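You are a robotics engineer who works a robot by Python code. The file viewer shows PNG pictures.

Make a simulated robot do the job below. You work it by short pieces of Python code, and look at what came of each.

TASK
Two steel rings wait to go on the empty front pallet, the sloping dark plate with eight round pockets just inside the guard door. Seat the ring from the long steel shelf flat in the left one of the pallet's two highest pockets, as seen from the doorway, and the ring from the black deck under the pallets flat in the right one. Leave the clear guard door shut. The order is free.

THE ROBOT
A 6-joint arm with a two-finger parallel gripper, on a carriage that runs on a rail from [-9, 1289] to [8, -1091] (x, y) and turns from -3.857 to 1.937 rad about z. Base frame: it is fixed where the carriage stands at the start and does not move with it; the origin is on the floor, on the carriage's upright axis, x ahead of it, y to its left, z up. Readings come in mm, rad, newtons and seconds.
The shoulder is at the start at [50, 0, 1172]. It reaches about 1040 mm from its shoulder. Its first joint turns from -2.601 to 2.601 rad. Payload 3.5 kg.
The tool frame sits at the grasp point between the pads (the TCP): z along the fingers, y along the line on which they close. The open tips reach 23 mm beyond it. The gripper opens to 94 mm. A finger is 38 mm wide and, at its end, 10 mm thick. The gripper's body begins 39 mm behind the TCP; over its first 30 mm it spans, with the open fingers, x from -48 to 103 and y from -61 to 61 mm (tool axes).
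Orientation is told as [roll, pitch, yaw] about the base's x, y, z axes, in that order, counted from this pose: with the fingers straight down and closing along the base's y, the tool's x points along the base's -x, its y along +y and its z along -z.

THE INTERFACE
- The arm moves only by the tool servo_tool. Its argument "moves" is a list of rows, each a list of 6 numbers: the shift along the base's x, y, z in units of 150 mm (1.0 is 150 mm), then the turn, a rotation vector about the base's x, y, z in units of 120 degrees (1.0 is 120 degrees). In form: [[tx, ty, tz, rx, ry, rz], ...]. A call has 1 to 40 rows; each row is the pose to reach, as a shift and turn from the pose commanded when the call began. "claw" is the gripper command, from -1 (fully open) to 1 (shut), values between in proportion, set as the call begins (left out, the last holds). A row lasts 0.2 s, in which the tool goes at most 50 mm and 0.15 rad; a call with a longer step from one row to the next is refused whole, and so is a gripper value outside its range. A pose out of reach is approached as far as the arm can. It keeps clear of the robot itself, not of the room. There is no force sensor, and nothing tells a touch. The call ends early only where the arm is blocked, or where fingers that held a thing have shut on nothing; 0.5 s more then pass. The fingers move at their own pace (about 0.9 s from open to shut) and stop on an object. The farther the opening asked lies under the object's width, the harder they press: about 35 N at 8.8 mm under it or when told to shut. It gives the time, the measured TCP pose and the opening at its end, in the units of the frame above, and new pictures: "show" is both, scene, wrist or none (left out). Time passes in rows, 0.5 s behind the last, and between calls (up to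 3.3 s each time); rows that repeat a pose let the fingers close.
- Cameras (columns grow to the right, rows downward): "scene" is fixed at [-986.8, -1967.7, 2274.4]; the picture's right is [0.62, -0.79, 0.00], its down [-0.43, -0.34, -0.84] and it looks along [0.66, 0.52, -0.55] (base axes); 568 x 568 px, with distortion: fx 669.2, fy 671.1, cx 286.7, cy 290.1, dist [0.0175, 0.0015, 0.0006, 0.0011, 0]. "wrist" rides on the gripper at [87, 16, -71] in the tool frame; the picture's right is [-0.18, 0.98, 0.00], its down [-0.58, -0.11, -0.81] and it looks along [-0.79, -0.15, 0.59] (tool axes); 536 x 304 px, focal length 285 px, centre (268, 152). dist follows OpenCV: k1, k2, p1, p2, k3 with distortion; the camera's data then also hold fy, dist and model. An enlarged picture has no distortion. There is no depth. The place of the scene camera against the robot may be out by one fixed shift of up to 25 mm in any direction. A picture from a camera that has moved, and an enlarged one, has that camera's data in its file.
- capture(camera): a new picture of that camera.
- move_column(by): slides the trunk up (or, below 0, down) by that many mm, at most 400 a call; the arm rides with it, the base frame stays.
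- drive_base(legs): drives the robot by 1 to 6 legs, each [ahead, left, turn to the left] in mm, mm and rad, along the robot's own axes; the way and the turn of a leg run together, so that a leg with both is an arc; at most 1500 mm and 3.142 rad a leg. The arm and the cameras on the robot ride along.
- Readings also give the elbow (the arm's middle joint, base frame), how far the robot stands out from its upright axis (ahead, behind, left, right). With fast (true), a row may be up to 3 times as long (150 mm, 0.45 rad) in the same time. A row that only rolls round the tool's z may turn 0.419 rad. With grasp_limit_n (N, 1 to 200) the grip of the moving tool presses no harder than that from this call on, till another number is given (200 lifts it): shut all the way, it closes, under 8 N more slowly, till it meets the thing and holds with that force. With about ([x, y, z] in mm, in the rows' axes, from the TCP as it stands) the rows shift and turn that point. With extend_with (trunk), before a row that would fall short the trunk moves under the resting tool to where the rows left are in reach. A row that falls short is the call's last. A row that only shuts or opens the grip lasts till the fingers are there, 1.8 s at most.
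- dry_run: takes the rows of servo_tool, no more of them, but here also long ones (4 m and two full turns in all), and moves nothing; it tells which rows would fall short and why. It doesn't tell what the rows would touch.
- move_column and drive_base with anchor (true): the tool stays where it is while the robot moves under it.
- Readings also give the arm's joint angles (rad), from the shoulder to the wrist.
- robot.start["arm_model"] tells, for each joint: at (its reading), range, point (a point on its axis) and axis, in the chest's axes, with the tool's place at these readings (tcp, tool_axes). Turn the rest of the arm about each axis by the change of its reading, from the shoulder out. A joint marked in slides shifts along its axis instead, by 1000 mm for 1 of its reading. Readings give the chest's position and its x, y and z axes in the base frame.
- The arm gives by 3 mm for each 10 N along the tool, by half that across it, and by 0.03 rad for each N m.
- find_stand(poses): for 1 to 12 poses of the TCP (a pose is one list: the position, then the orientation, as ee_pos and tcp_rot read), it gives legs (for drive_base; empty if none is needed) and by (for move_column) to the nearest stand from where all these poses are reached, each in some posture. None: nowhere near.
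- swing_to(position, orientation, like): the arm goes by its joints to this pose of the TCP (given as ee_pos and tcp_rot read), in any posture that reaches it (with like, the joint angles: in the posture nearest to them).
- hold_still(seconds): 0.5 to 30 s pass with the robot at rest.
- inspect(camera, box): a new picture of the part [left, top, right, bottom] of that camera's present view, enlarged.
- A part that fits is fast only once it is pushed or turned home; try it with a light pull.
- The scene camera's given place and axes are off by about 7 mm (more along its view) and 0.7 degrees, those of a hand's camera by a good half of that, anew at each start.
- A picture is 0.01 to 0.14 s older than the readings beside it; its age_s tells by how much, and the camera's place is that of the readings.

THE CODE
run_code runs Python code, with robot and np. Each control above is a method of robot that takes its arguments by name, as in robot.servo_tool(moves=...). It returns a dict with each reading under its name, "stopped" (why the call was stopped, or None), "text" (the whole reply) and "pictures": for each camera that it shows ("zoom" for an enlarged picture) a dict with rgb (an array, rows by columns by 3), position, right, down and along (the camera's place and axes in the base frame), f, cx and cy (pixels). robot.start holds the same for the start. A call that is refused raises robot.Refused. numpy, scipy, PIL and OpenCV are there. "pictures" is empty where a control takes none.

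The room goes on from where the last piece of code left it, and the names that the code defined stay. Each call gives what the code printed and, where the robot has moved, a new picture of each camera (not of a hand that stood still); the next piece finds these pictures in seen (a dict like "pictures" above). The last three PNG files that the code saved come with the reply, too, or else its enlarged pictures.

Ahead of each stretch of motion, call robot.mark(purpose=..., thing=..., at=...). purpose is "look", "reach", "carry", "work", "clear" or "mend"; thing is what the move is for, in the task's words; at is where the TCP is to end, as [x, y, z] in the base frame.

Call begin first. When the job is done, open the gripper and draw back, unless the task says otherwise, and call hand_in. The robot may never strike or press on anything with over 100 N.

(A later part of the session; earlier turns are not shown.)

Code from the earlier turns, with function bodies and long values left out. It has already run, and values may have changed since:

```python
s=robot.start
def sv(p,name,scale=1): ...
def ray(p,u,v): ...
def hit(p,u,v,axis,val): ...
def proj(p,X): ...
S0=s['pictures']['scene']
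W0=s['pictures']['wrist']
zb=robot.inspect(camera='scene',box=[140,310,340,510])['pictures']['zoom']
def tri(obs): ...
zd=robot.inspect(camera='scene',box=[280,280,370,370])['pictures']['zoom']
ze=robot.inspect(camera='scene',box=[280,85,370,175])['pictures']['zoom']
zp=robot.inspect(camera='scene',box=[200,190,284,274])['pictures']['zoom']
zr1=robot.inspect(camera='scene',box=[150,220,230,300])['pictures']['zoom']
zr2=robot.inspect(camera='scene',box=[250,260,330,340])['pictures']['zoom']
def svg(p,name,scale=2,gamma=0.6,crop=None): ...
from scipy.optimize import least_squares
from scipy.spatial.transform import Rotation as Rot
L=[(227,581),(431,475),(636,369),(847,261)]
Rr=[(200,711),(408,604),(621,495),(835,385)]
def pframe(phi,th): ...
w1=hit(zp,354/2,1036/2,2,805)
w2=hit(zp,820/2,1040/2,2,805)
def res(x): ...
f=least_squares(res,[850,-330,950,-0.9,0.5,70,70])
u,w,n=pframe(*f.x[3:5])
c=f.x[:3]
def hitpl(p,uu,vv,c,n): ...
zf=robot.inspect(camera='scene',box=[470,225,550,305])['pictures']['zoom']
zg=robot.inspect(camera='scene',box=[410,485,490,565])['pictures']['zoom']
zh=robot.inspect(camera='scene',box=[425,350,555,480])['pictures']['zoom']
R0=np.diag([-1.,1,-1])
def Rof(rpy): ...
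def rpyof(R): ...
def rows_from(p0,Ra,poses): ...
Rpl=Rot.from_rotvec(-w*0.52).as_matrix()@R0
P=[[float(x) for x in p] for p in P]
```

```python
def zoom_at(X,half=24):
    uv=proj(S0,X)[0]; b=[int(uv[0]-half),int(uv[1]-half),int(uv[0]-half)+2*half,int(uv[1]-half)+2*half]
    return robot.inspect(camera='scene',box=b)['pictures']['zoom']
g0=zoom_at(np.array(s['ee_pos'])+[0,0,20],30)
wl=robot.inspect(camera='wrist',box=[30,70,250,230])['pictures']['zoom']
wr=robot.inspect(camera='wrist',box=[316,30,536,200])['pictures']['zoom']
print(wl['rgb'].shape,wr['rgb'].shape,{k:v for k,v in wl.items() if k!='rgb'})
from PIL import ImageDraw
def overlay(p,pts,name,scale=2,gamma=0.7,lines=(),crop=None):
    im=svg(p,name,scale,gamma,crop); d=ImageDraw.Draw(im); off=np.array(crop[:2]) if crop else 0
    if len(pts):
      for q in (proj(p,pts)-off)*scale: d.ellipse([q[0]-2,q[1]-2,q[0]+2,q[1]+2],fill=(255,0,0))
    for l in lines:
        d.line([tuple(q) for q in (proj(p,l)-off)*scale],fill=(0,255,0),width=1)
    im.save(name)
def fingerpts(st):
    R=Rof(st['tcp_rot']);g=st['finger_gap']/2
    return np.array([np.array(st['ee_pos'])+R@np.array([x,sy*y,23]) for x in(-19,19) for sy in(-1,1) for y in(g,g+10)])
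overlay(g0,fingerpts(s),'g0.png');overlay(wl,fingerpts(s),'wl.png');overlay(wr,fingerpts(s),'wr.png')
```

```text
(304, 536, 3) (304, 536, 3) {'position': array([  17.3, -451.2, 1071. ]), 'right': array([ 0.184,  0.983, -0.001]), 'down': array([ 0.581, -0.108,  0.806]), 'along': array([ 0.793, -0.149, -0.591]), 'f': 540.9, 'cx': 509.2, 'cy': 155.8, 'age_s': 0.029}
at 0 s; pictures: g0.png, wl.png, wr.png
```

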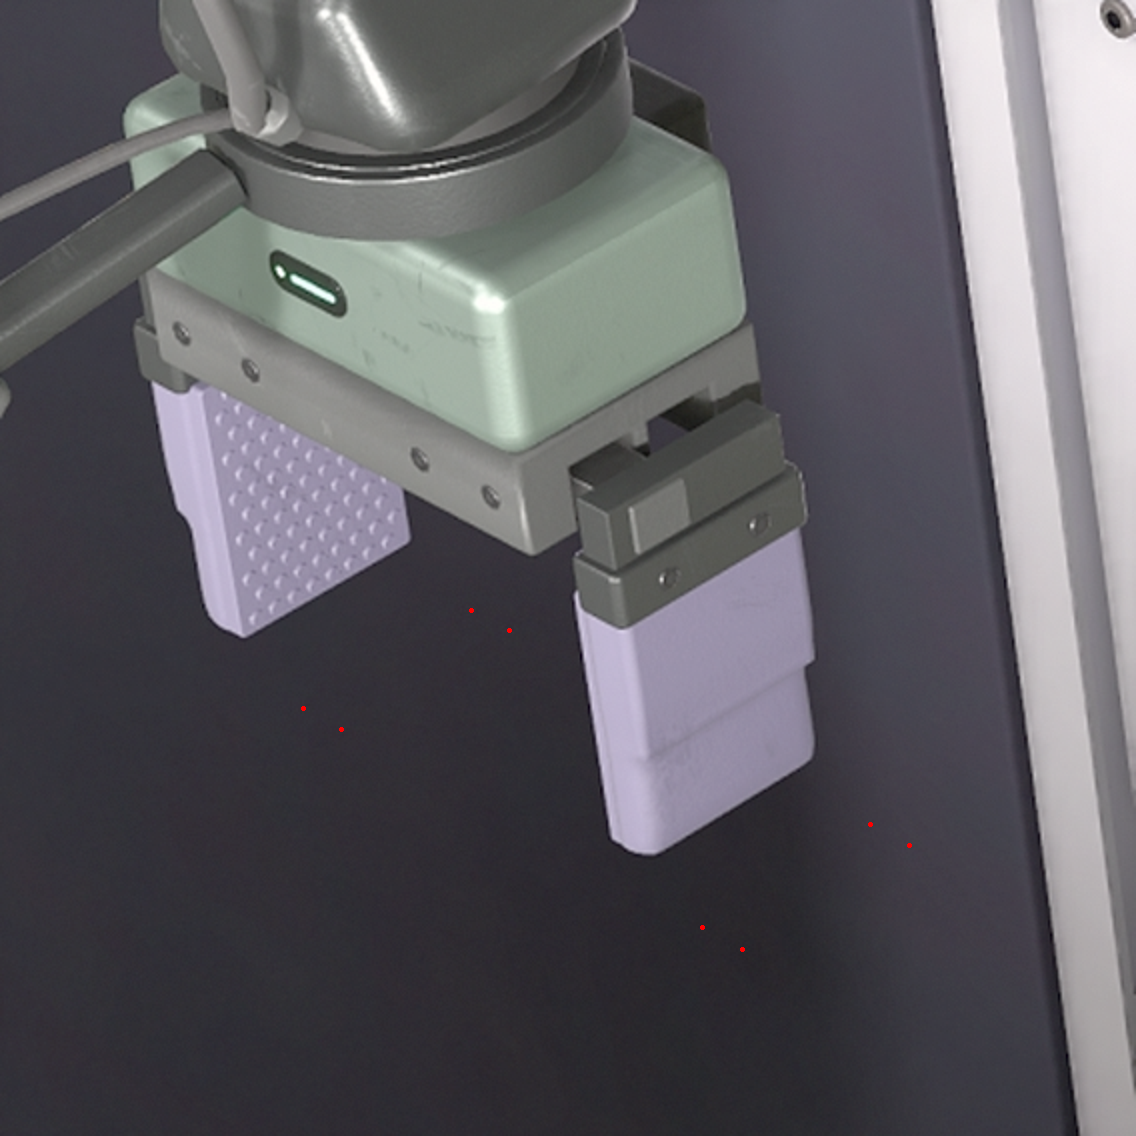

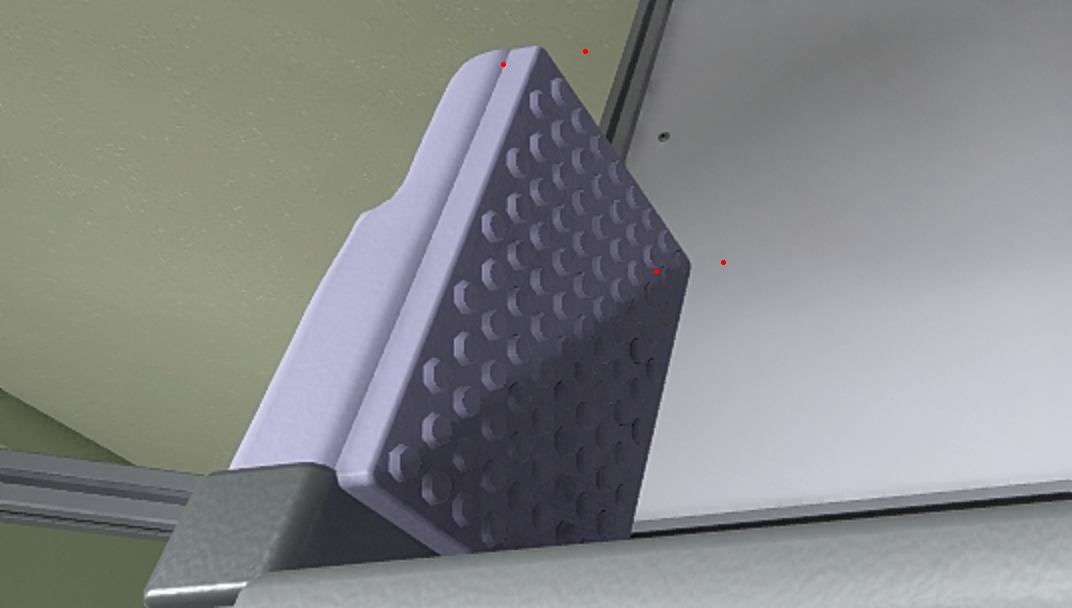

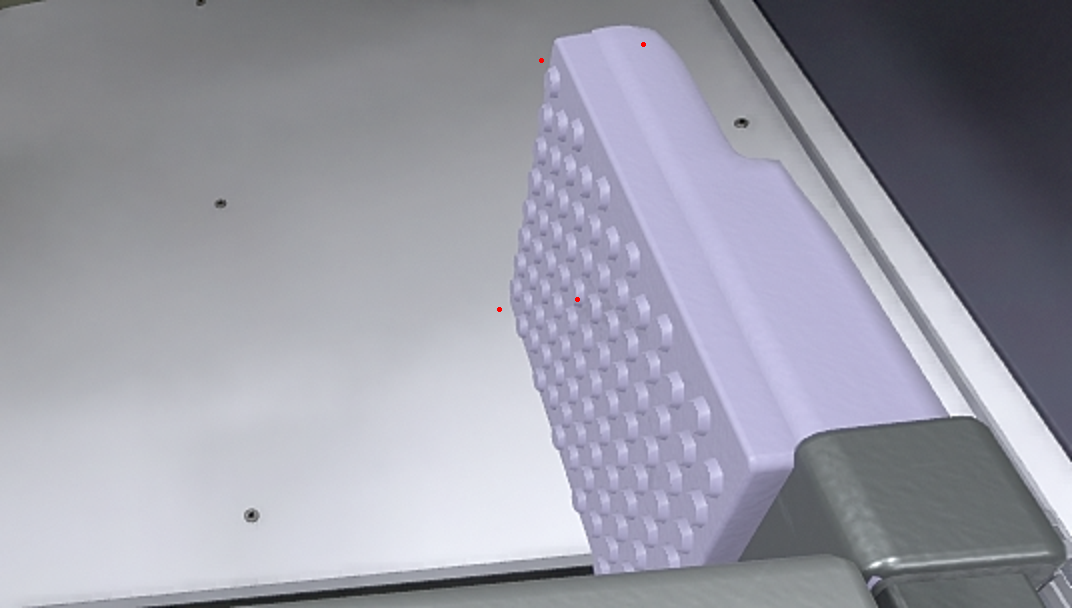

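```python
robot.mark(purpose='reach',thing='ring from the black deck',at=[108,-846,1000])
st=robot.drive_base(legs=[[0,-380,0]]); print(st['text'])
st1=st
g1=zoom_at(np.array(st['ee_pos'])+[0,0,20],30)
W1=robot.capture(camera='wrist')['pictures']['wrist']
overlay(g1,fingerpts(st),'g1.png')
```

```text
time_s: 2.5
ee_pos: [104.6, -837.3, 1000.3]
tcp_rot: [0.001, 0.0, -0.007]
finger_gap: 94.0
joint angles: [1.454, 0.0, 0.035, 0.035, 0.0, -1.571, -1.454]
elbow: [92.1, -739.7, 1171.2]
trunk travel left (down, up): [-697.0, 273.0]
robot x, y, heading: [0.2, -367.8, -0.003]
stands out: [219.0, 287.0, 1870.0, 933.0]
chest position: [1.9, -369.8, 1171.0]
chest axes: [[1.0, -0.0065, 0.0], [0.0065, 1.0, -0.0002], [0.0, 0.0002, 1.0]]
at 2 s; pictures: scene, wrist, g1.png
```

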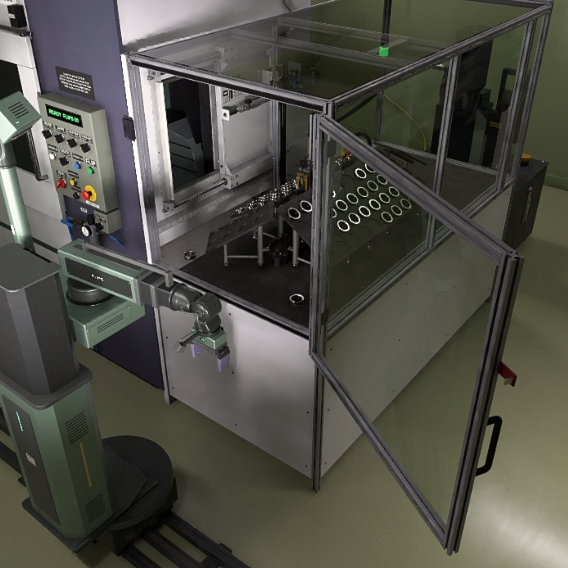

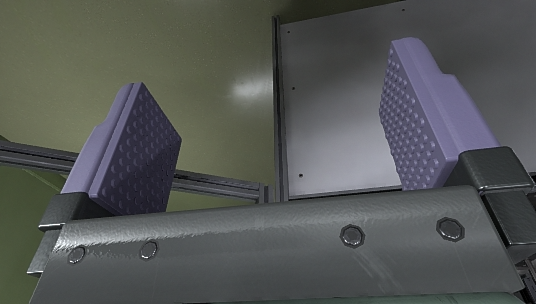

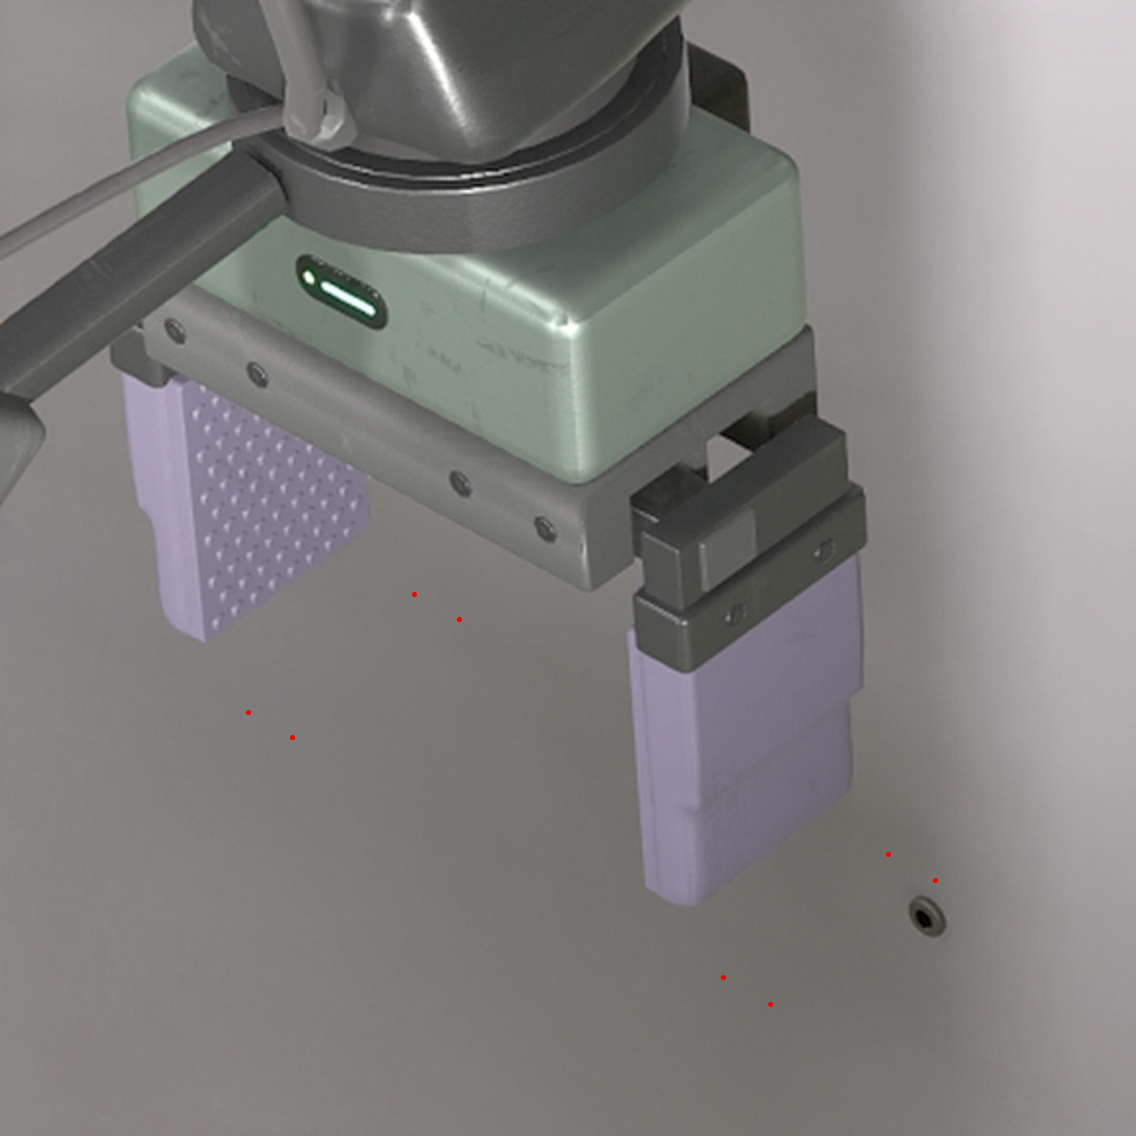

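```python
w1a=robot.inspect(camera='wrist',box=[230,0,430,113])['pictures']['zoom']
w1b=robot.inspect(camera='wrist',box=[170,110,370,223])['pictures']['zoom']
svg(w1a,'a.png');svg(w1b,'b.png');svg(W0,'c.png',3)
def blob(p,u,v,r=4,dark=True):
    a=np.asarray(p['rgb']).astype(float).mean(2)
    for _ in range(3):
        x0,y0=int(round(u))-r,int(round(v))-r; x0=max(x0,0);y0=max(y0,0)
        pa=a[y0:y0+2*r+1,x0:x0+2*r+1]; bg=np.median(np.r_[pa[0],pa[-1],pa[:,0],pa[:,-1]])
        wt=(bg-pa) if dark else (pa-bg); wt=np.clip(wt-0.2*wt.max(),0,0.4*wt.max())
        yy,xx=np.mgrid[y0:y0+pa.shape[0],x0:x0+pa.shape[1]]
        u=(wt*xx).sum()/wt.sum();v=(wt*yy).sum()/wt.sum()
    return u+0.5,v+0.5
```

```text
at 2 s; pictures: a.png, b.png, c.png
```

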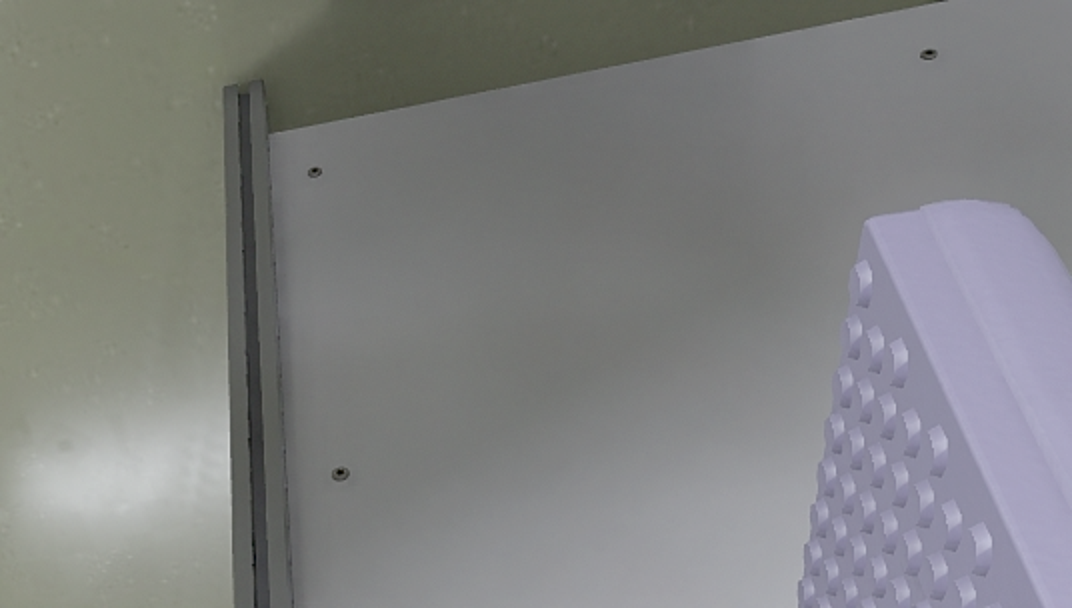

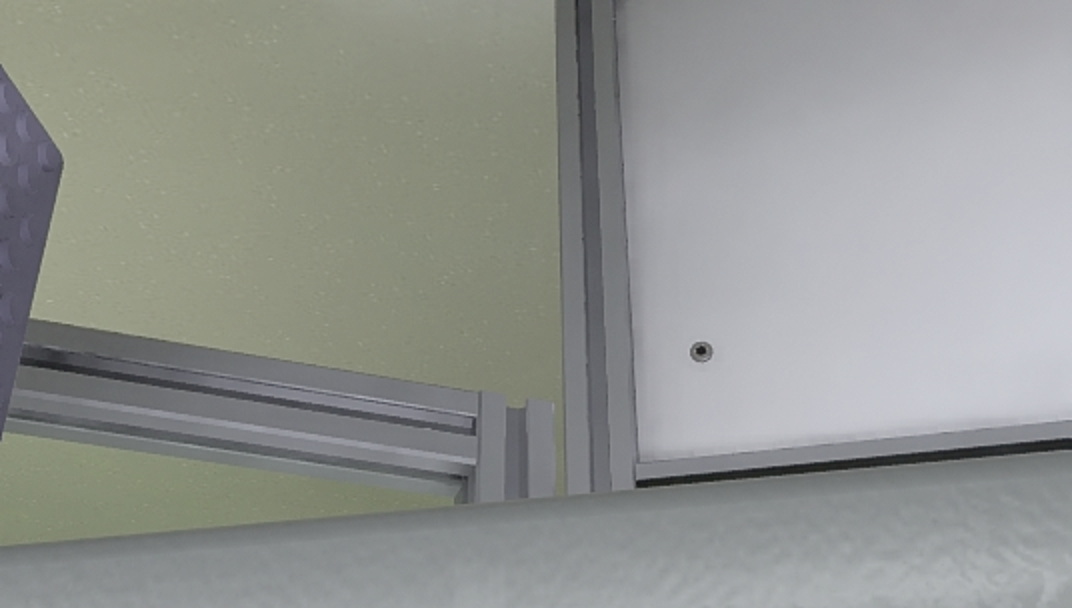

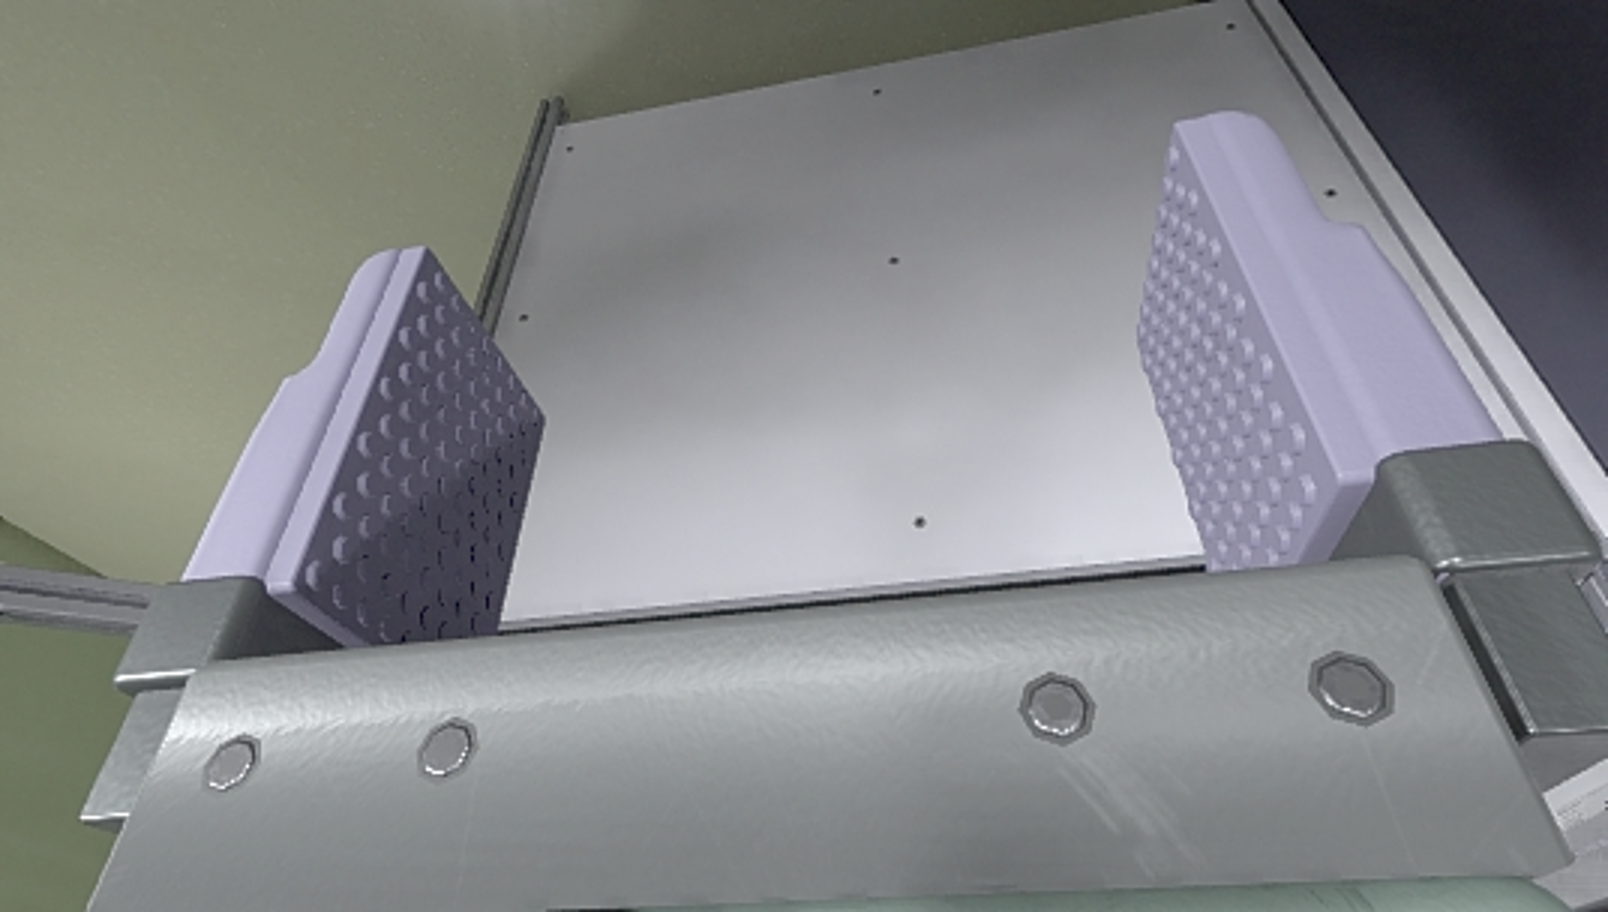

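```python
stops={'s0':s,'s1':st1}
OBS=[] # (name, pic, cam, stop, u, v, sigma px)
def ob(name,p,cam,stop,u,v,sc,sig=0.7): OBS.append((name,p,cam,stop,u/sc,v/sc,sig))
for nme,uv in dict(BM=(435,520),CM=(422,285),TM=(407,20),CL=(122,126),BL=(150,355),CR=(761,465),BR=(755,707),FL=(799,830)).items(): ob(nme,zb,'s',None,*uv,1.6)
for nme,uv in dict(BM=(877,92),BL=(1230,26),BR=(570,149),t_s1=(231,763),t_s2=(447,748),t_s3=(1057,708),t_s4=(1351,688)).items(): ob(nme,W0,'w','s0',*uv,3,0.5 if nme[0]!='t' else 1.5)
for nme,uv in dict(CM=(220,203),TM=(251,515),CL=(741,123),t_A=(555,38)).items(): ob(nme,wr,'w','s0',*uv,2,0.7 if nme[0]!='t' else 1.5)
for nme,uv in dict(CR=(663,136),t_B=(542,46),t_C=(691,263)).items(): ob(nme,wl,'w','s0',*uv,2,0.7 if nme[0]!='t' else 1.5)
for nme,uv in dict(BM=(928,54),CR=(340,473),BR=(315,172),FL=(225,87)).items(): ob(nme,w1a,'w','s1',*uv,2)
for nme,uv in dict(t_A=(245,637),t_B=(611,838),t_D=(410,541),t_s1=(491,497),t_s2=(420,458),t_s3=(250,370),t_s4=(181,333)).items(): ob(nme,g0,'s','s0',*uv,2,1)
for nme,uv in dict(t_A=(207,641),t_B=(647,887),t_D=(371,524),t_s1=(546,528),t_s2=(461,483),t_s3=(258,374),t_s4=(175,330)).items(): ob(nme,g1,'s','s1',*uv,2,1)
CAL={'s':np.zeros(6),'w':np.zeros(6)}; DP={}; PT={}
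def rv(v): return Rot.from_rotvec(v).as_matrix()
def spose(st,dp=None):
    p=np.array(st['ee_pos'],float);R=Rof(st['tcp_rot'])
    if dp is None: return p,R
    return p+dp[:3],rv(dp[3:])@R
def cs(p,c=None):
    c=CAL['s'] if c is None else c; q=dict(p);D=rv(c[3:]);q['position']=np.array(p['position'])+c[:3]
    for k in('right','down','along'): q[k]=D@np.array(p[k])
    return q
def camtool(p,st):
    t,R=spose(st); return R.T@(np.array(p['position'])-t),R.T@np.stack([p['right'],p['down'],p['along']],1)
print(camtool(W0,s),camtool(W1,st1))
CT=[(a+b)/2 for a,b in zip(camtool(W0,s),camtool(W1,st1))]
def cw(p,st,dp=None,c=None):
    c=CAL['w'] if c is None else c; t,R=spose(st,dp);q=dict(p)
    q['position']=t+R@(CT[0]+c[:3]);A=R@rv(c[3:])@CT[1]
    q['right'],q['down'],q['along']=A.T
    return q
EXTRA=[lambda P:[P['FL'][2]/2]]
def BA(verbose=True):
    names=sorted({o[0] for o in OBS if not o[0].startswith('t_')}); sn=list(stops)
    x0=[np.zeros(12),[19,47.5,23,28,45,25,-48],np.zeros(6*len(sn))]
    for nm in names:
        x0.append(tri([((cs(o[1]) if o[2]=='s' else cw(o[1],stops[o[3]])),o[4],o[5]) for o in OBS if o[0]==nm])[0])
    x0=np.concatenate(x0)
    def unpack(x):
        a,g,t,xs,y1,y2,zs=x[12:19]
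        T=dict(t_A=(a,g,t),t_B=(a,-g,t),t_C=(-a,-g,t),t_D=(-a,g,t),t_s1=(xs,-y1,zs),t_s2=(xs,-y2,zs),t_s3=(xs,y2,zs),t_s4=(xs,y1,zs))
        dp={k:x[19+6*i:25+6*i] for i,k in enumerate(sn)}; o=19+6*len(sn)
        return T,dp,{k:x[o+3*i:o+3*i+3] for i,k in enumerate(names)}
    def res(x):
        T,dp,P=unpack(x);r=[];cache={}
        for nm,p,cam,sp,u,v,sig in OBS:
            if id(p) not in cache: cache[id(p)]=cs(p,x[:6]) if cam=='s' else cw(p,stops[sp],dp[sp],x[6:12])
            if nm in T: t,R=spose(stops[sp],dp[sp]);X=t+R@np.array(T[nm])
            else: X=P[nm]
            r+=list((proj(cache[id(p)],X)[0]-[u,v])/sig)
        r+=list(x[:3]/15)+list(x[3:6]/0.01)+list(x[6:9]/4)+list(x[9:12]/0.006)
        r+=[(x[12]-19)/0.4,(x[13]-47.4)/0.4,(x[14]-23)/0.5]
        for k in sn: r+=list(dp[k][:3]/0.5)+list(dp[k][3:]/0.001)
        for e in EXTRA: r+=list(e(P))
        return np.array(r)
    f=least_squares(res,x0,x_scale='jac');x=f.x;T,dp,P=unpack(x)
    CAL['s']=x[:6];CAL['w']=x[6:12];DP.update(dp);PT.update(P)
    sd=np.sqrt(np.diag(np.linalg.inv(f.jac.T@f.jac)))
    print('scene',x[:3],x[3:6]*1e3,'sd',sd[:3],sd[3:6]*1e3);print('wrist',x[6:9],x[9:12]*1e3,'sd',sd[6:9],sd[9:12]*1e3);print('tool',x[12:19],'cost',f.cost*2,len(f.fun)-len(x))
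    o=19+6*len(sn)
    for i,k in enumerate(names): print(k,P[k],sd[o+3*i:o+3*i+3])
    for i,ob_ in enumerate(OBS):
        if np.abs(f.fun[2*i:2*i+2]).max()>2: print('big',ob_[0],ob_[2],ob_[3],f.fun[2*i:2*i+2])
BA()
```

```text
(array([ 88.385,  14.888, -71.1  ]), array([[-0.185, -0.581, -0.793],
       [ 0.983, -0.108, -0.149],
       [ 0.001, -0.807,  0.591]])) (array([ 86.012,  15.77 , -71.684]), array([[-0.184, -0.582, -0.792],
       [ 0.983, -0.109, -0.149],
       [ 0.   , -0.806,  0.592]]))
scene [  3.826   0.452 -22.338] [-2.398 -2.437 -3.272] sd [6.673 3.407 5.087] [1.631 3.798 1.69 ]
wrist [-4.09   0.297  3.256] [-4.383  3.848  3.617] sd [0.519 0.254 0.644] [1.767 3.838 2.13 ]
tool [ 18.692  47.735  22.906  26.55   39.399  21.581 -48.233] cost 13.245854461941352 53
BL [582.852 -71.261 118.024] [6.28  4.98  6.544]
BM [ 584.786 -467.16   120.214] [4.787 2.835 4.162]
BR [ 588.365 -854.24   118.398] [4.337 2.352 3.171]
CL [582.712 -70.492 418.129] [5.711 4.738 5.471]
CM [ 583.975 -467.064  419.976] [3.561 2.092 2.957]
CR [ 586.807 -854.435  419.946] [3.114 1.895 2.398]
FL [ 581.732 -912.516   -0.291] [4.834 2.578 1.86 ]
TM [ 583.26  -466.727  720.369] [2.501 1.606 2.285]
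at 2 s; pictures: none, as the robot has not moved
```

```python
print('sill',hit(cs(zr1),32/2,603/2,0,578))
for zd_ in (780,790,800):
    a=hit(cs(zr1),465/2,485/2,2,zd_+22);b=hit(cs(zr1),653/2,475/2,2,zd_+22);print(' r1',(a+b)/2,np.linalg.norm(a-b))
    a=hit(cs(zr2),558/2,545/2,2,zd_+22);b=hit(cs(zr2),765/2,545/2,2,zd_+22);print(' r2',(a+b)/2,np.linalg.norm(a-b))
LT=172.
def wristof(p,R): return np.array(p)-LT*R[:,2]
def smooth(N):
    t=np.arange(1,N+1)/N; return 0.5*t+0.5*(3*t*t-2*t**3)
def bez(P,t):
    P=[np.array(p,float) for p in P]
    while len(P)>1: P=[a*(1-t)+b*t for a,b in zip(P,P[1:])]
    return P[0]
def plan(p0,Ra,xy,Rb,via=(),step=42,rstep=0.12,nmin=2):
    """level path of the wrist centre; xy = where the TCP ends"""
    wa=wristof(p0,Ra); wb=np.array([xy[0],xy[1]])-LT*Rb[:2,2]
    C=[wa[:2]]+list(via)+[wb]; ts=np.linspace(0,1,200);pts=np.array([bez(C,t) for t in ts])
    sl=np.r_[0,np.cumsum(np.linalg.norm(np.diff(pts,axis=0),axis=1))]+ts*1e-6
    dr=Rot.from_matrix(Rb@Ra.T).as_rotvec()
    for N in range(nmin,41):
        out=[]
        for a in smooth(N):
            R=rv(dr*a)@Ra; q=bez(C,np.interp(a*sl[-1],sl,ts)); out.append((np.r_[q,wa[2]]+LT*R[:,2],R))
        pp=np.array([p0]+[o[0] for o in out]);aa=np.r_[0,smooth(N)]
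        if np.linalg.norm(np.diff(pp,axis=0),axis=1).max()<=step and np.diff(aa).max()*np.linalg.norm(dr)<=rstep: break
    return out
p0,Ra=spose(st)
path=plan(p0,Ra,[650,-672],R0,via=[(400,-700)])
rows=rows_from(p0,Ra,path);print(len(rows));print(robot.dry_run(moves=rows)['text'])
print([round(np.linalg.norm(p[:2]-[52,-370])) for p,_ in path])
```

```text
sill [578.    -39.672 800.101]
 r1 [ 723.897 -113.218  802.   ] 56.381934278049336
 r2 [ 737.119 -681.219  802.   ] 56.411771372100624
 r1 [ 712.126 -126.004  812.   ] 55.99310999717556
 r2 [ 725.257 -690.088  812.   ] 56.022741326972856
 r1 [ 700.355 -138.79   822.   ] 55.60428571630194
 r2 [ 713.395 -698.957  822.   ] 55.633711281845535
18
would fall short: row 16, 17 (row 16: the arm can't take that pose from this posture; short by 19.0 mm and 0.0 rad; another posture of the arm reaches the last pose; with extend_with the robot looks for a place from which the rows are in reach)
[465, 459, 454, 451, 450, 452, 458, 469, 483, 501, 521, 544, 568, 592, 615, 636, 655, 670]
at 2 s; pictures: scene, wrist
```

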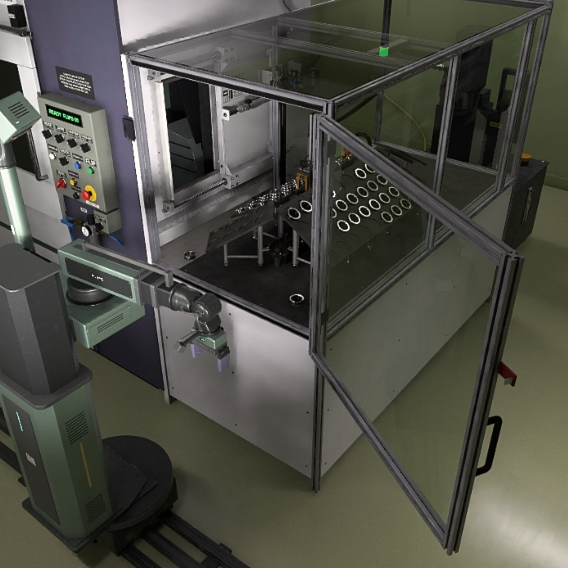

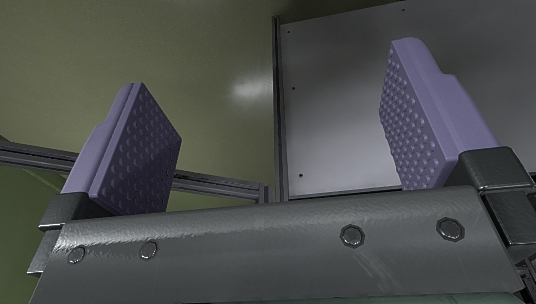

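```python
for xy,via,step in [([650,-685],[(400,-700)],42),([650,-685],[(400,-700)],30),([650,-685],[],42),([720,-690],[(400,-700)],42),([880,-400],[(400,-700)],42)]:
    path=plan(p0,Ra,xy,R0,via=via,step=step)
    rows=rows_from(p0,Ra,path);print(len(rows),robot.dry_run(moves=rows)['text'])
    print([round(np.linalg.norm(p[:2]-[52,-370])) for p,_ in path])
```

```text
17 would fall short: row 16 (row 16: the arm can't take that pose from this posture; short by 13.0 mm and 0.0 rad; another posture of the arm reaches the last pose; with extend_with the robot looks for a place from which the rows are in reach)
[464, 459, 453, 451, 451, 455, 463, 477, 494, 515, 539, 564, 590, 615, 639, 659, 676]
24 would fall short: row 16, 17, 18 (row 16: the arm can't take that pose from this posture; short by 20.0 mm and 0.0 rad; another posture of the arm reaches the last pose; with extend_with the robot looks for a place from which the rows are in reach)
[466, 462, 458, 454, 452, 450, 451, 453, 458, 464, 474, 485, 498, 513, 530, 547, 566, 584, 602, 620, 636, 651, 665, 676]
17 would fall short: row 16 (row 16: the arm can't take that pose from this posture; short by 13.0 mm and 0.0 rad; another posture of the arm reaches the last pose; with extend_with the robot looks for a place from which the rows are in reach)
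[468, 465, 464, 465, 469, 476, 487, 501, 518, 537, 558, 581, 603, 625, 645, 662, 676]
19 would fall short: row 16, 17, 18 (row 16: the arm can't take that pose from this posture; short by 23.0 mm and 0.0 rad; another posture of the arm reaches the last pose; with extend_with the robot looks for a place from which the rows are in reach)
[465, 459, 454, 451, 452, 456, 465, 478, 495, 517, 541, 568, 596, 625, 652, 679, 703, 724, 741]
27 would fall short: row 14, 16, 17, 18, 19, 21, 25, 26 (row 14: the arm can't take that pose from this posture; short by 10.0 mm and 0.0 rad; another posture of the arm reaches the last pose; with extend_with the robot looks for a place from which the rows are in reach)
[465, 459, 453, 448, 445, 443, 443, 446, 452, 461, 473, 488, 506, 527, 550, 574, 600, 626, 652, 679, 705, 730, 754, 776, 796, 813, 829]
at 2 s; pictures: scene, wrist
```

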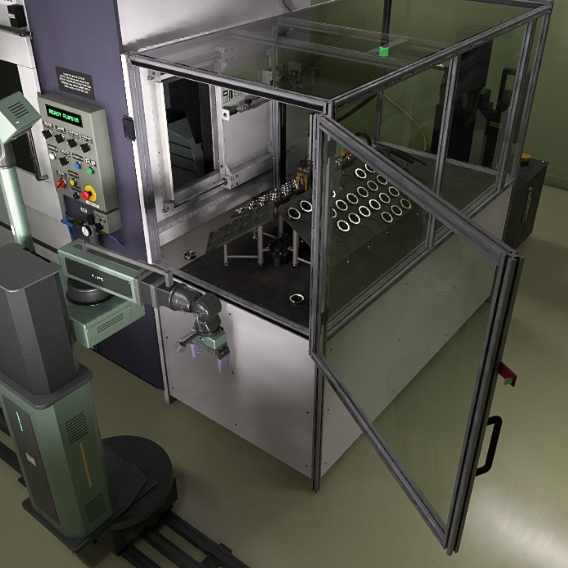

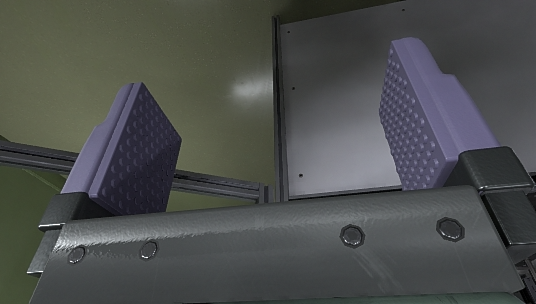

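```python
def dr(rows): 
    r=robot.dry_run(moves=rows); return r['text']
print(dr([[(650-104.6)/150,(837.3-685)/150,0,0,0,0]]))
path=plan(p0,Ra,[650,-685],Ra,via=[(400,-700)],step=42);print(dr(rows_from(p0,Ra,path)))
path=plan(p0,Ra,[650,-685],Ra,via=[(400,-700)],step=48);print(len(path),dr(rows_from(p0,Ra,path)))
path=plan(p0,Ra,[650,-685],R0,via=[(400,-700)],step=48);print(len(path),dr(rows_from(p0,Ra,path)))
for dz in(-2,-1,-0.5,0.5,1,2):
    path=plan(p0,Ra,[650,-685],Ra,via=[(400,-700)],step=42);rows=rows_from(p0,Ra,path)
    for r in rows:r[2]+=dz/150
    print(dz,dr(rows))
print(robot.dry_run(moves=rows))
```

```text
every row is in reach
would fall short: row 16 (row 16: the arm can't take that pose from this posture; short by 13.0 mm and 0.0 rad; another posture of the arm reaches the last pose; with extend_with the robot looks for a place from which the rows are in reach)
15 every row is in reach
15 every row is in reach
-2 would fall short: row 5, 6, 7, 9, 10, 11 (row 5: the arm can't take that pose from this posture; short by 37.0 mm and 0.0 rad; no clear posture reaches the last pose from here; with extend_with the robot looks for a place from which the rows are in reach)
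-1 every row is in reach
-0.5 every row is in reach
0.5 would fall short: row 14, 16, 17 (row 14: the arm can't take that pose from this posture; short by 11.0 mm and 0.0 rad; another posture of the arm reaches the last pose; with extend_with the robot looks for a place from which the rows are in reach)
1 would fall short: row 14, 15, 16, 17 (row 14: the arm can't take that pose from this posture; short by 21.0 mm and 0.0 rad; another posture of the arm reaches the last pose; with extend_with the robot looks for a place from which the rows are in reach)
2 would fall short: row 2, 13, 14, 15, 16, 17 (row 2: the arm can't take that pose from this posture; short by 24.0 mm and 0.0 rad; no clear posture reaches the last pose from here; with extend_with the robot looks for a place from which the rows are in reach)
{'stopped': None, 'text': "would fall short: row 2, 13, 14, 15, 16, 17 (row 2: the arm can't take that pose from this posture; short by 24.0 mm and 0.0 rad; no clear posture reaches the last pose from here; with extend_with the robot looks for a place from which the rows are in reach)", 'would fall short': "row 2, 13, 14, 15, 16, 17 (row 2: the arm can't take that pose from this posture; short by 24.0 mm and 0.0 rad; no clear posture reaches the last pose from here; with extend_with the robot looks for a place from which the rows are in reach)", 'pictures': {}}
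at 2 s; pictures: scene, wrist
```

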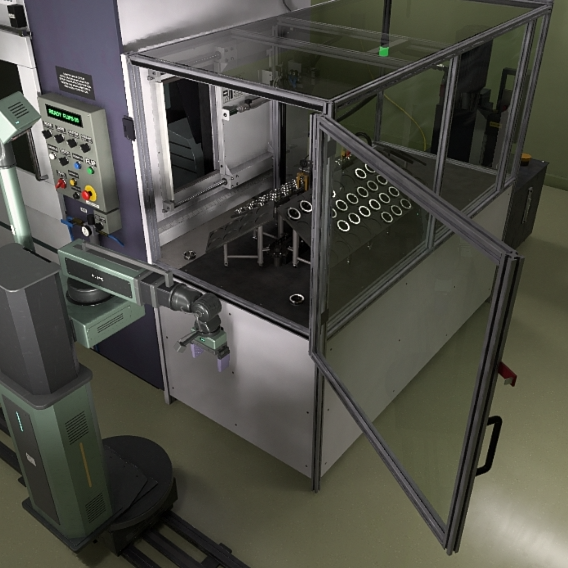

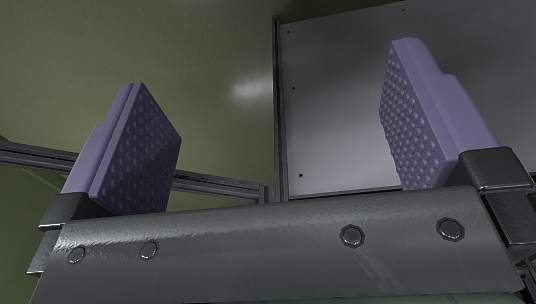

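```python
def fitz(rows,cands=(0,-0.5,0.5,-1,1,-1.5,1.5,-2,2)):
    ok=[];last=None
    for dz in cands:
        rr=[list(r) for r in rows]
        for r in rr:r[2]+=dz/150
        t=dr(rr)
        if t.startswith('every'): ok.append(dz)
        elif last is None: last=t
    if not ok: print('NO DZ',last); return None
    dz=sorted(ok,key=lambda d:abs(d-np.mean(ok)))[0]; print('dz ok',sorted(ok),dz)
    rr=[list(r) for r in rows]
    for r in rr:r[2]+=dz/150
    return rr
path=plan(p0,Ra,[650,-685],R0,via=[(400,-700)],step=48);rows=fitz(rows_from(p0,Ra,path))
robot.mark(purpose='reach',thing='ring from the black deck',at=[650,-685,1000])
st=robot.servo_tool(moves=rows,show='wrist');print(st['text']);st2=st;stops['s2']=st;W2=st['pictures']['wrist']
g2=zoom_at(np.array(st['ee_pos'])+[0,0,40],26)
svg(W2,'a.png',3);svg(g2,'b.png')
```

```text
dz ok [-0.5, 0] 0
time_s: 3.6
ee_pos: [201.1, -795.4, 999.9]
tcp_rot: [-0.001, 0.002, -0.007]
finger_gap: 94.0
joint angles: [1.227, 0.0, 0.024, 0.024, -0.002, -1.571, -1.225]
elbow: [168.3, -697.7, 1171.5]
out of reach, approached as far as the arm can: row 4 (row 4: the arm can't take that pose from this posture; short by 20.0 mm and 0.0 rad)
joints allow a turn about the tool's z of: [4.189, -1.745]
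trunk travel left (down, up): [-697.0, 273.0]
robot x, y, heading: [4.3, -368.0, -0.006]
stands out: [250.0, 287.0, 1871.0, 932.0]
chest position: [3.1, -370.4, 1171.1]
chest axes: [[1.0, -0.0066, 0.0001], [0.0066, 1.0, 0.0001], [-0.0001, -0.0001, 1.0]]
at 4 s; pictures: scene, wrist, a.png, b.png
```

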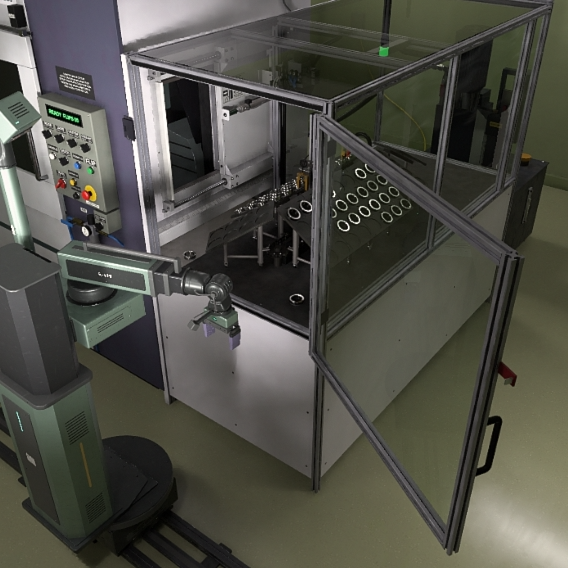

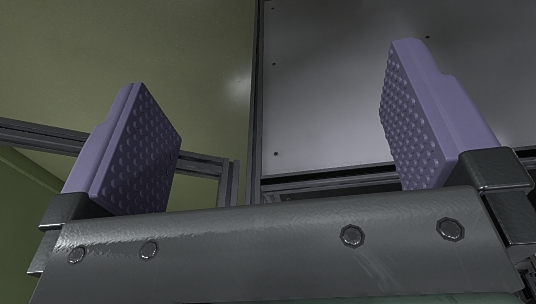

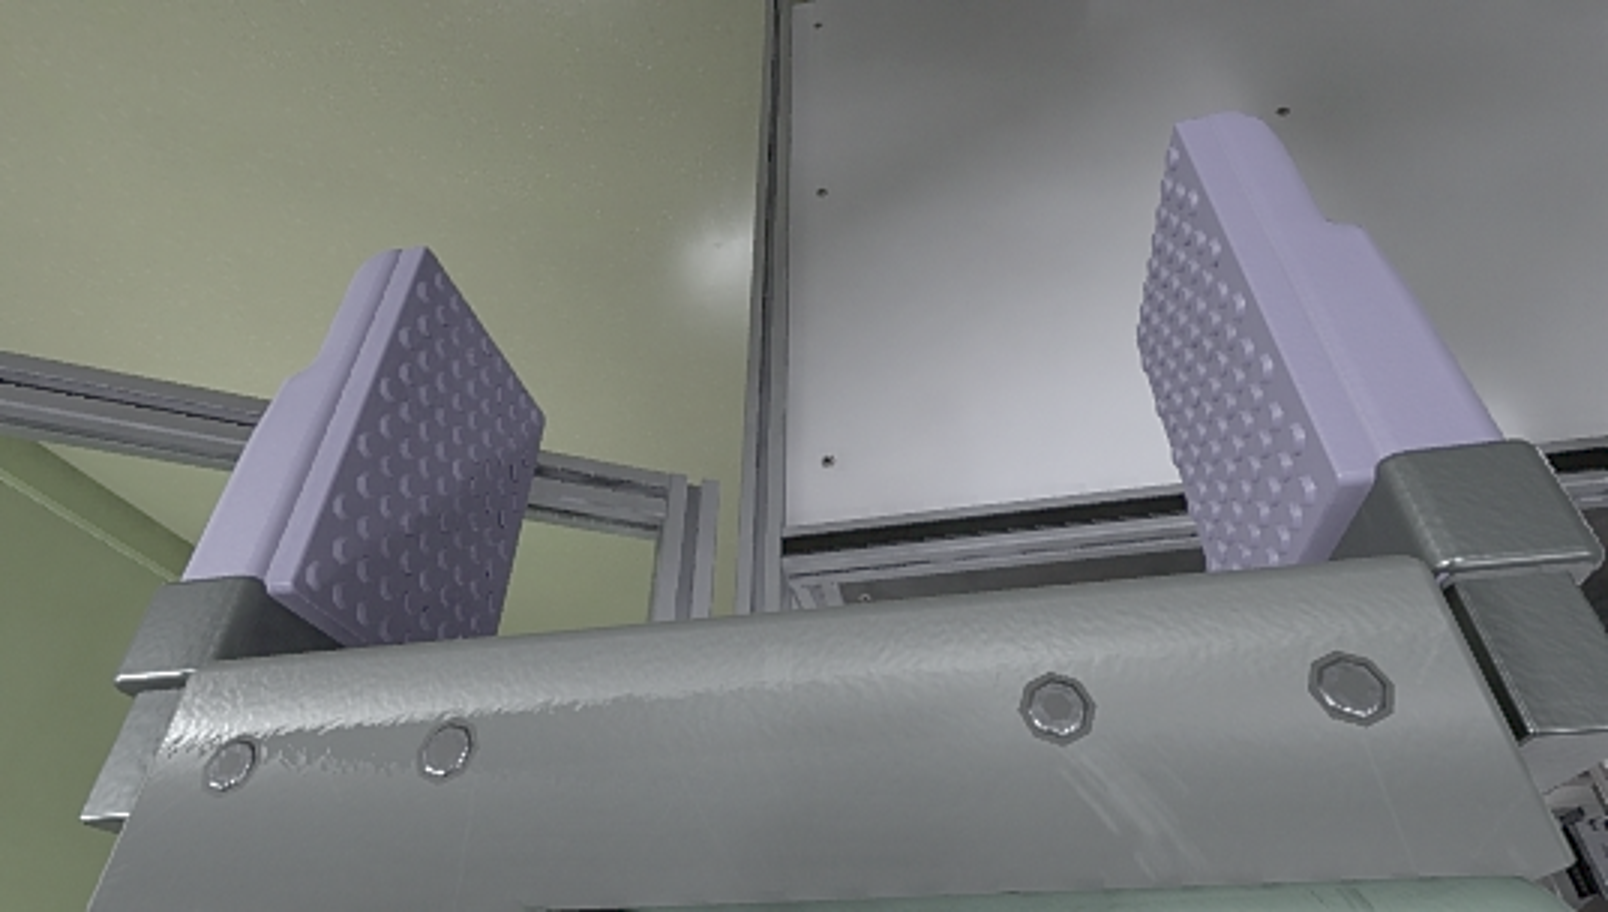

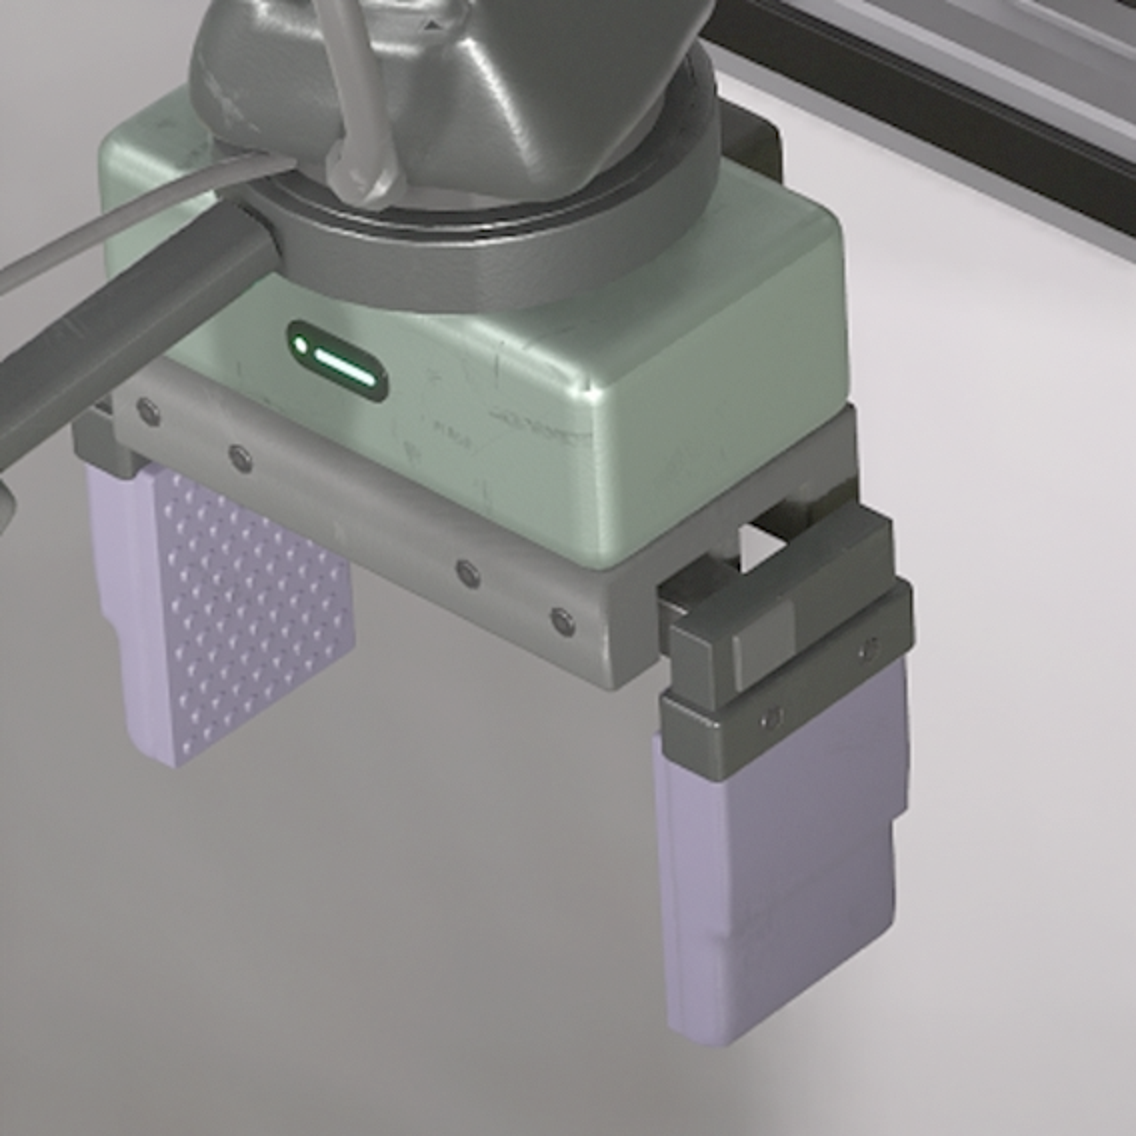

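```python
import time
p0,Ra=spose(st)
path=plan(p0,Ra,[650,-685],R0,via=[(420,-700)],step=45);rows=rows_from(p0,Ra,path)
t0=time.time()
for dz in np.arange(-2,1.6,0.2):
    rr=[list(r) for r in rows]
    for r in rr:r[2]+=float(dz)/150
    print(round(dz,1),dr(rr)[:130])
print(time.time()-t0)
```

```text
-2.0 every row is in reach
-1.8 every row is in reach
-1.6 every row is in reach
-1.4 every row is in reach
-1.2 every row is in reach
-1.0 every row is in reach
-0.8 every row is in reach
-0.6 would fall short: row 13 (row 13: the arm can't take that pose from this posture; short by 11.0 mm and 0.0 rad; no clear posture r
-0.4 would fall short: row 13 (row 13: the arm can't take that pose from this posture; short by 22.0 mm and 0.0 rad; no clear posture r
-0.2 would fall short: row 13 (row 13: the arm can't take that pose from this posture; short by 22.0 mm and 0.0 rad; no clear posture r
-0.0 would fall short: row 12, 13 (row 12: the arm can't take that pose from this posture; short by 10.0 mm and 0.0 rad; no clear postu
0.2 would fall short: row 12, 13 (row 12: the arm can't take that pose from this posture; short by 20.0 mm and 0.0 rad; no clear postu
0.4 would fall short: row 2, 8, 12, 13 (row 2: the arm can't take that pose from this posture; short by 10.0 mm and 0.0 rad; no clear 
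0.6 would fall short: row 2, 8, 10, 11, 12, 13 (row 2: the arm can't take that pose from this posture; short by 10.0 mm and 0.0 rad; n
0.8 would fall short: row 2, 4, 8, 10, 11, 12, 13 (row 2: the arm can't take that pose from this posture; short by 19.0 mm and 0.0 rad
1.0 would fall short: row 2, 4, 8, 10, 11, 12, 13 (row 2: the arm can't take that pose from this posture; short by 29.0 mm and 0.0 rad
1.2 would fall short: row 1, 2, 3, 4, 8, 10, 11, 12, 13 (row 1: the arm can't take that pose from this posture; short by 10.0 mm and 0
1.4 would fall short: row 1, 2, 3, 4, 7, 8, 9, 10, 11, 12, 13 (row 1: the arm can't take that pose from this posture; short by 11.0 mm
4.248323678970337
at 4 s; pictures: scene, wrist
```

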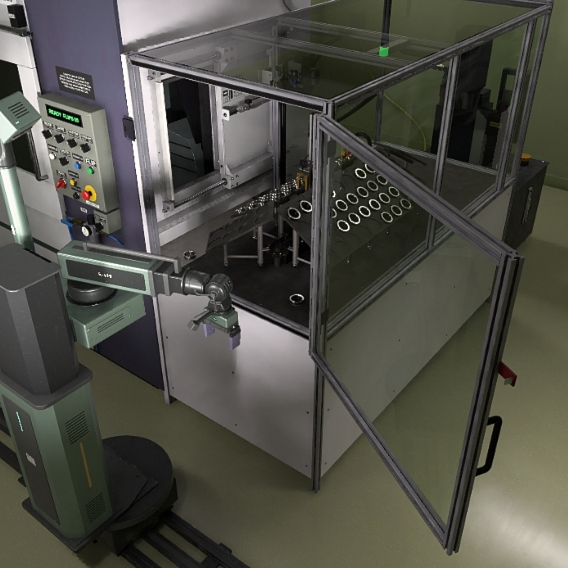

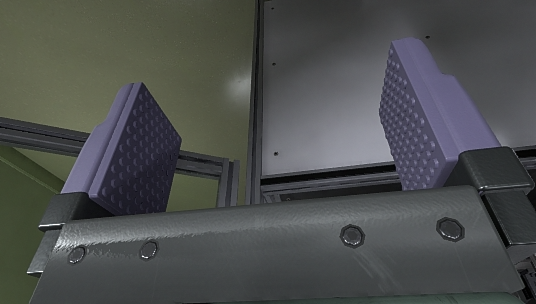

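```python
def band(rows,lo=-4,hi=4,stp=0.25):
    ok=[]
    for dz in np.arange(lo,hi+1e-6,stp):
        rr=[list(r) for r in rows]
        for r in rr:r[2]+=float(dz)/150
        if dr(rr).startswith('every'): ok.append(round(float(dz),2))
    return ok
for k in (2,5,9,len(rows)): print(k,band(rows[:k],-4,2))
```

```text
2 [-3.75, -3.5, -3.25, -3.0, -2.75, -2.5, -2.25, -2.0, -1.75, -1.5, -1.25, -1.0, -0.75, -0.5, -0.25, 0.0, 0.25]
5 [-3.0, -2.75, -2.5, -2.25, -2.0, -1.75, -1.5, -1.25, -1.0, -0.75, -0.5, -0.25, 0.0, 0.25]
9 [-3.0, -2.75, -2.5, -2.25, -2.0, -1.75, -1.5, -1.25, -1.0, -0.75, -0.5, -0.25, 0.0, 0.25]
13 [-3.0, -2.75, -2.5, -2.25, -2.0, -1.75, -1.5, -1.25, -1.0, -0.75]
at 4 s; pictures: scene, wrist
```

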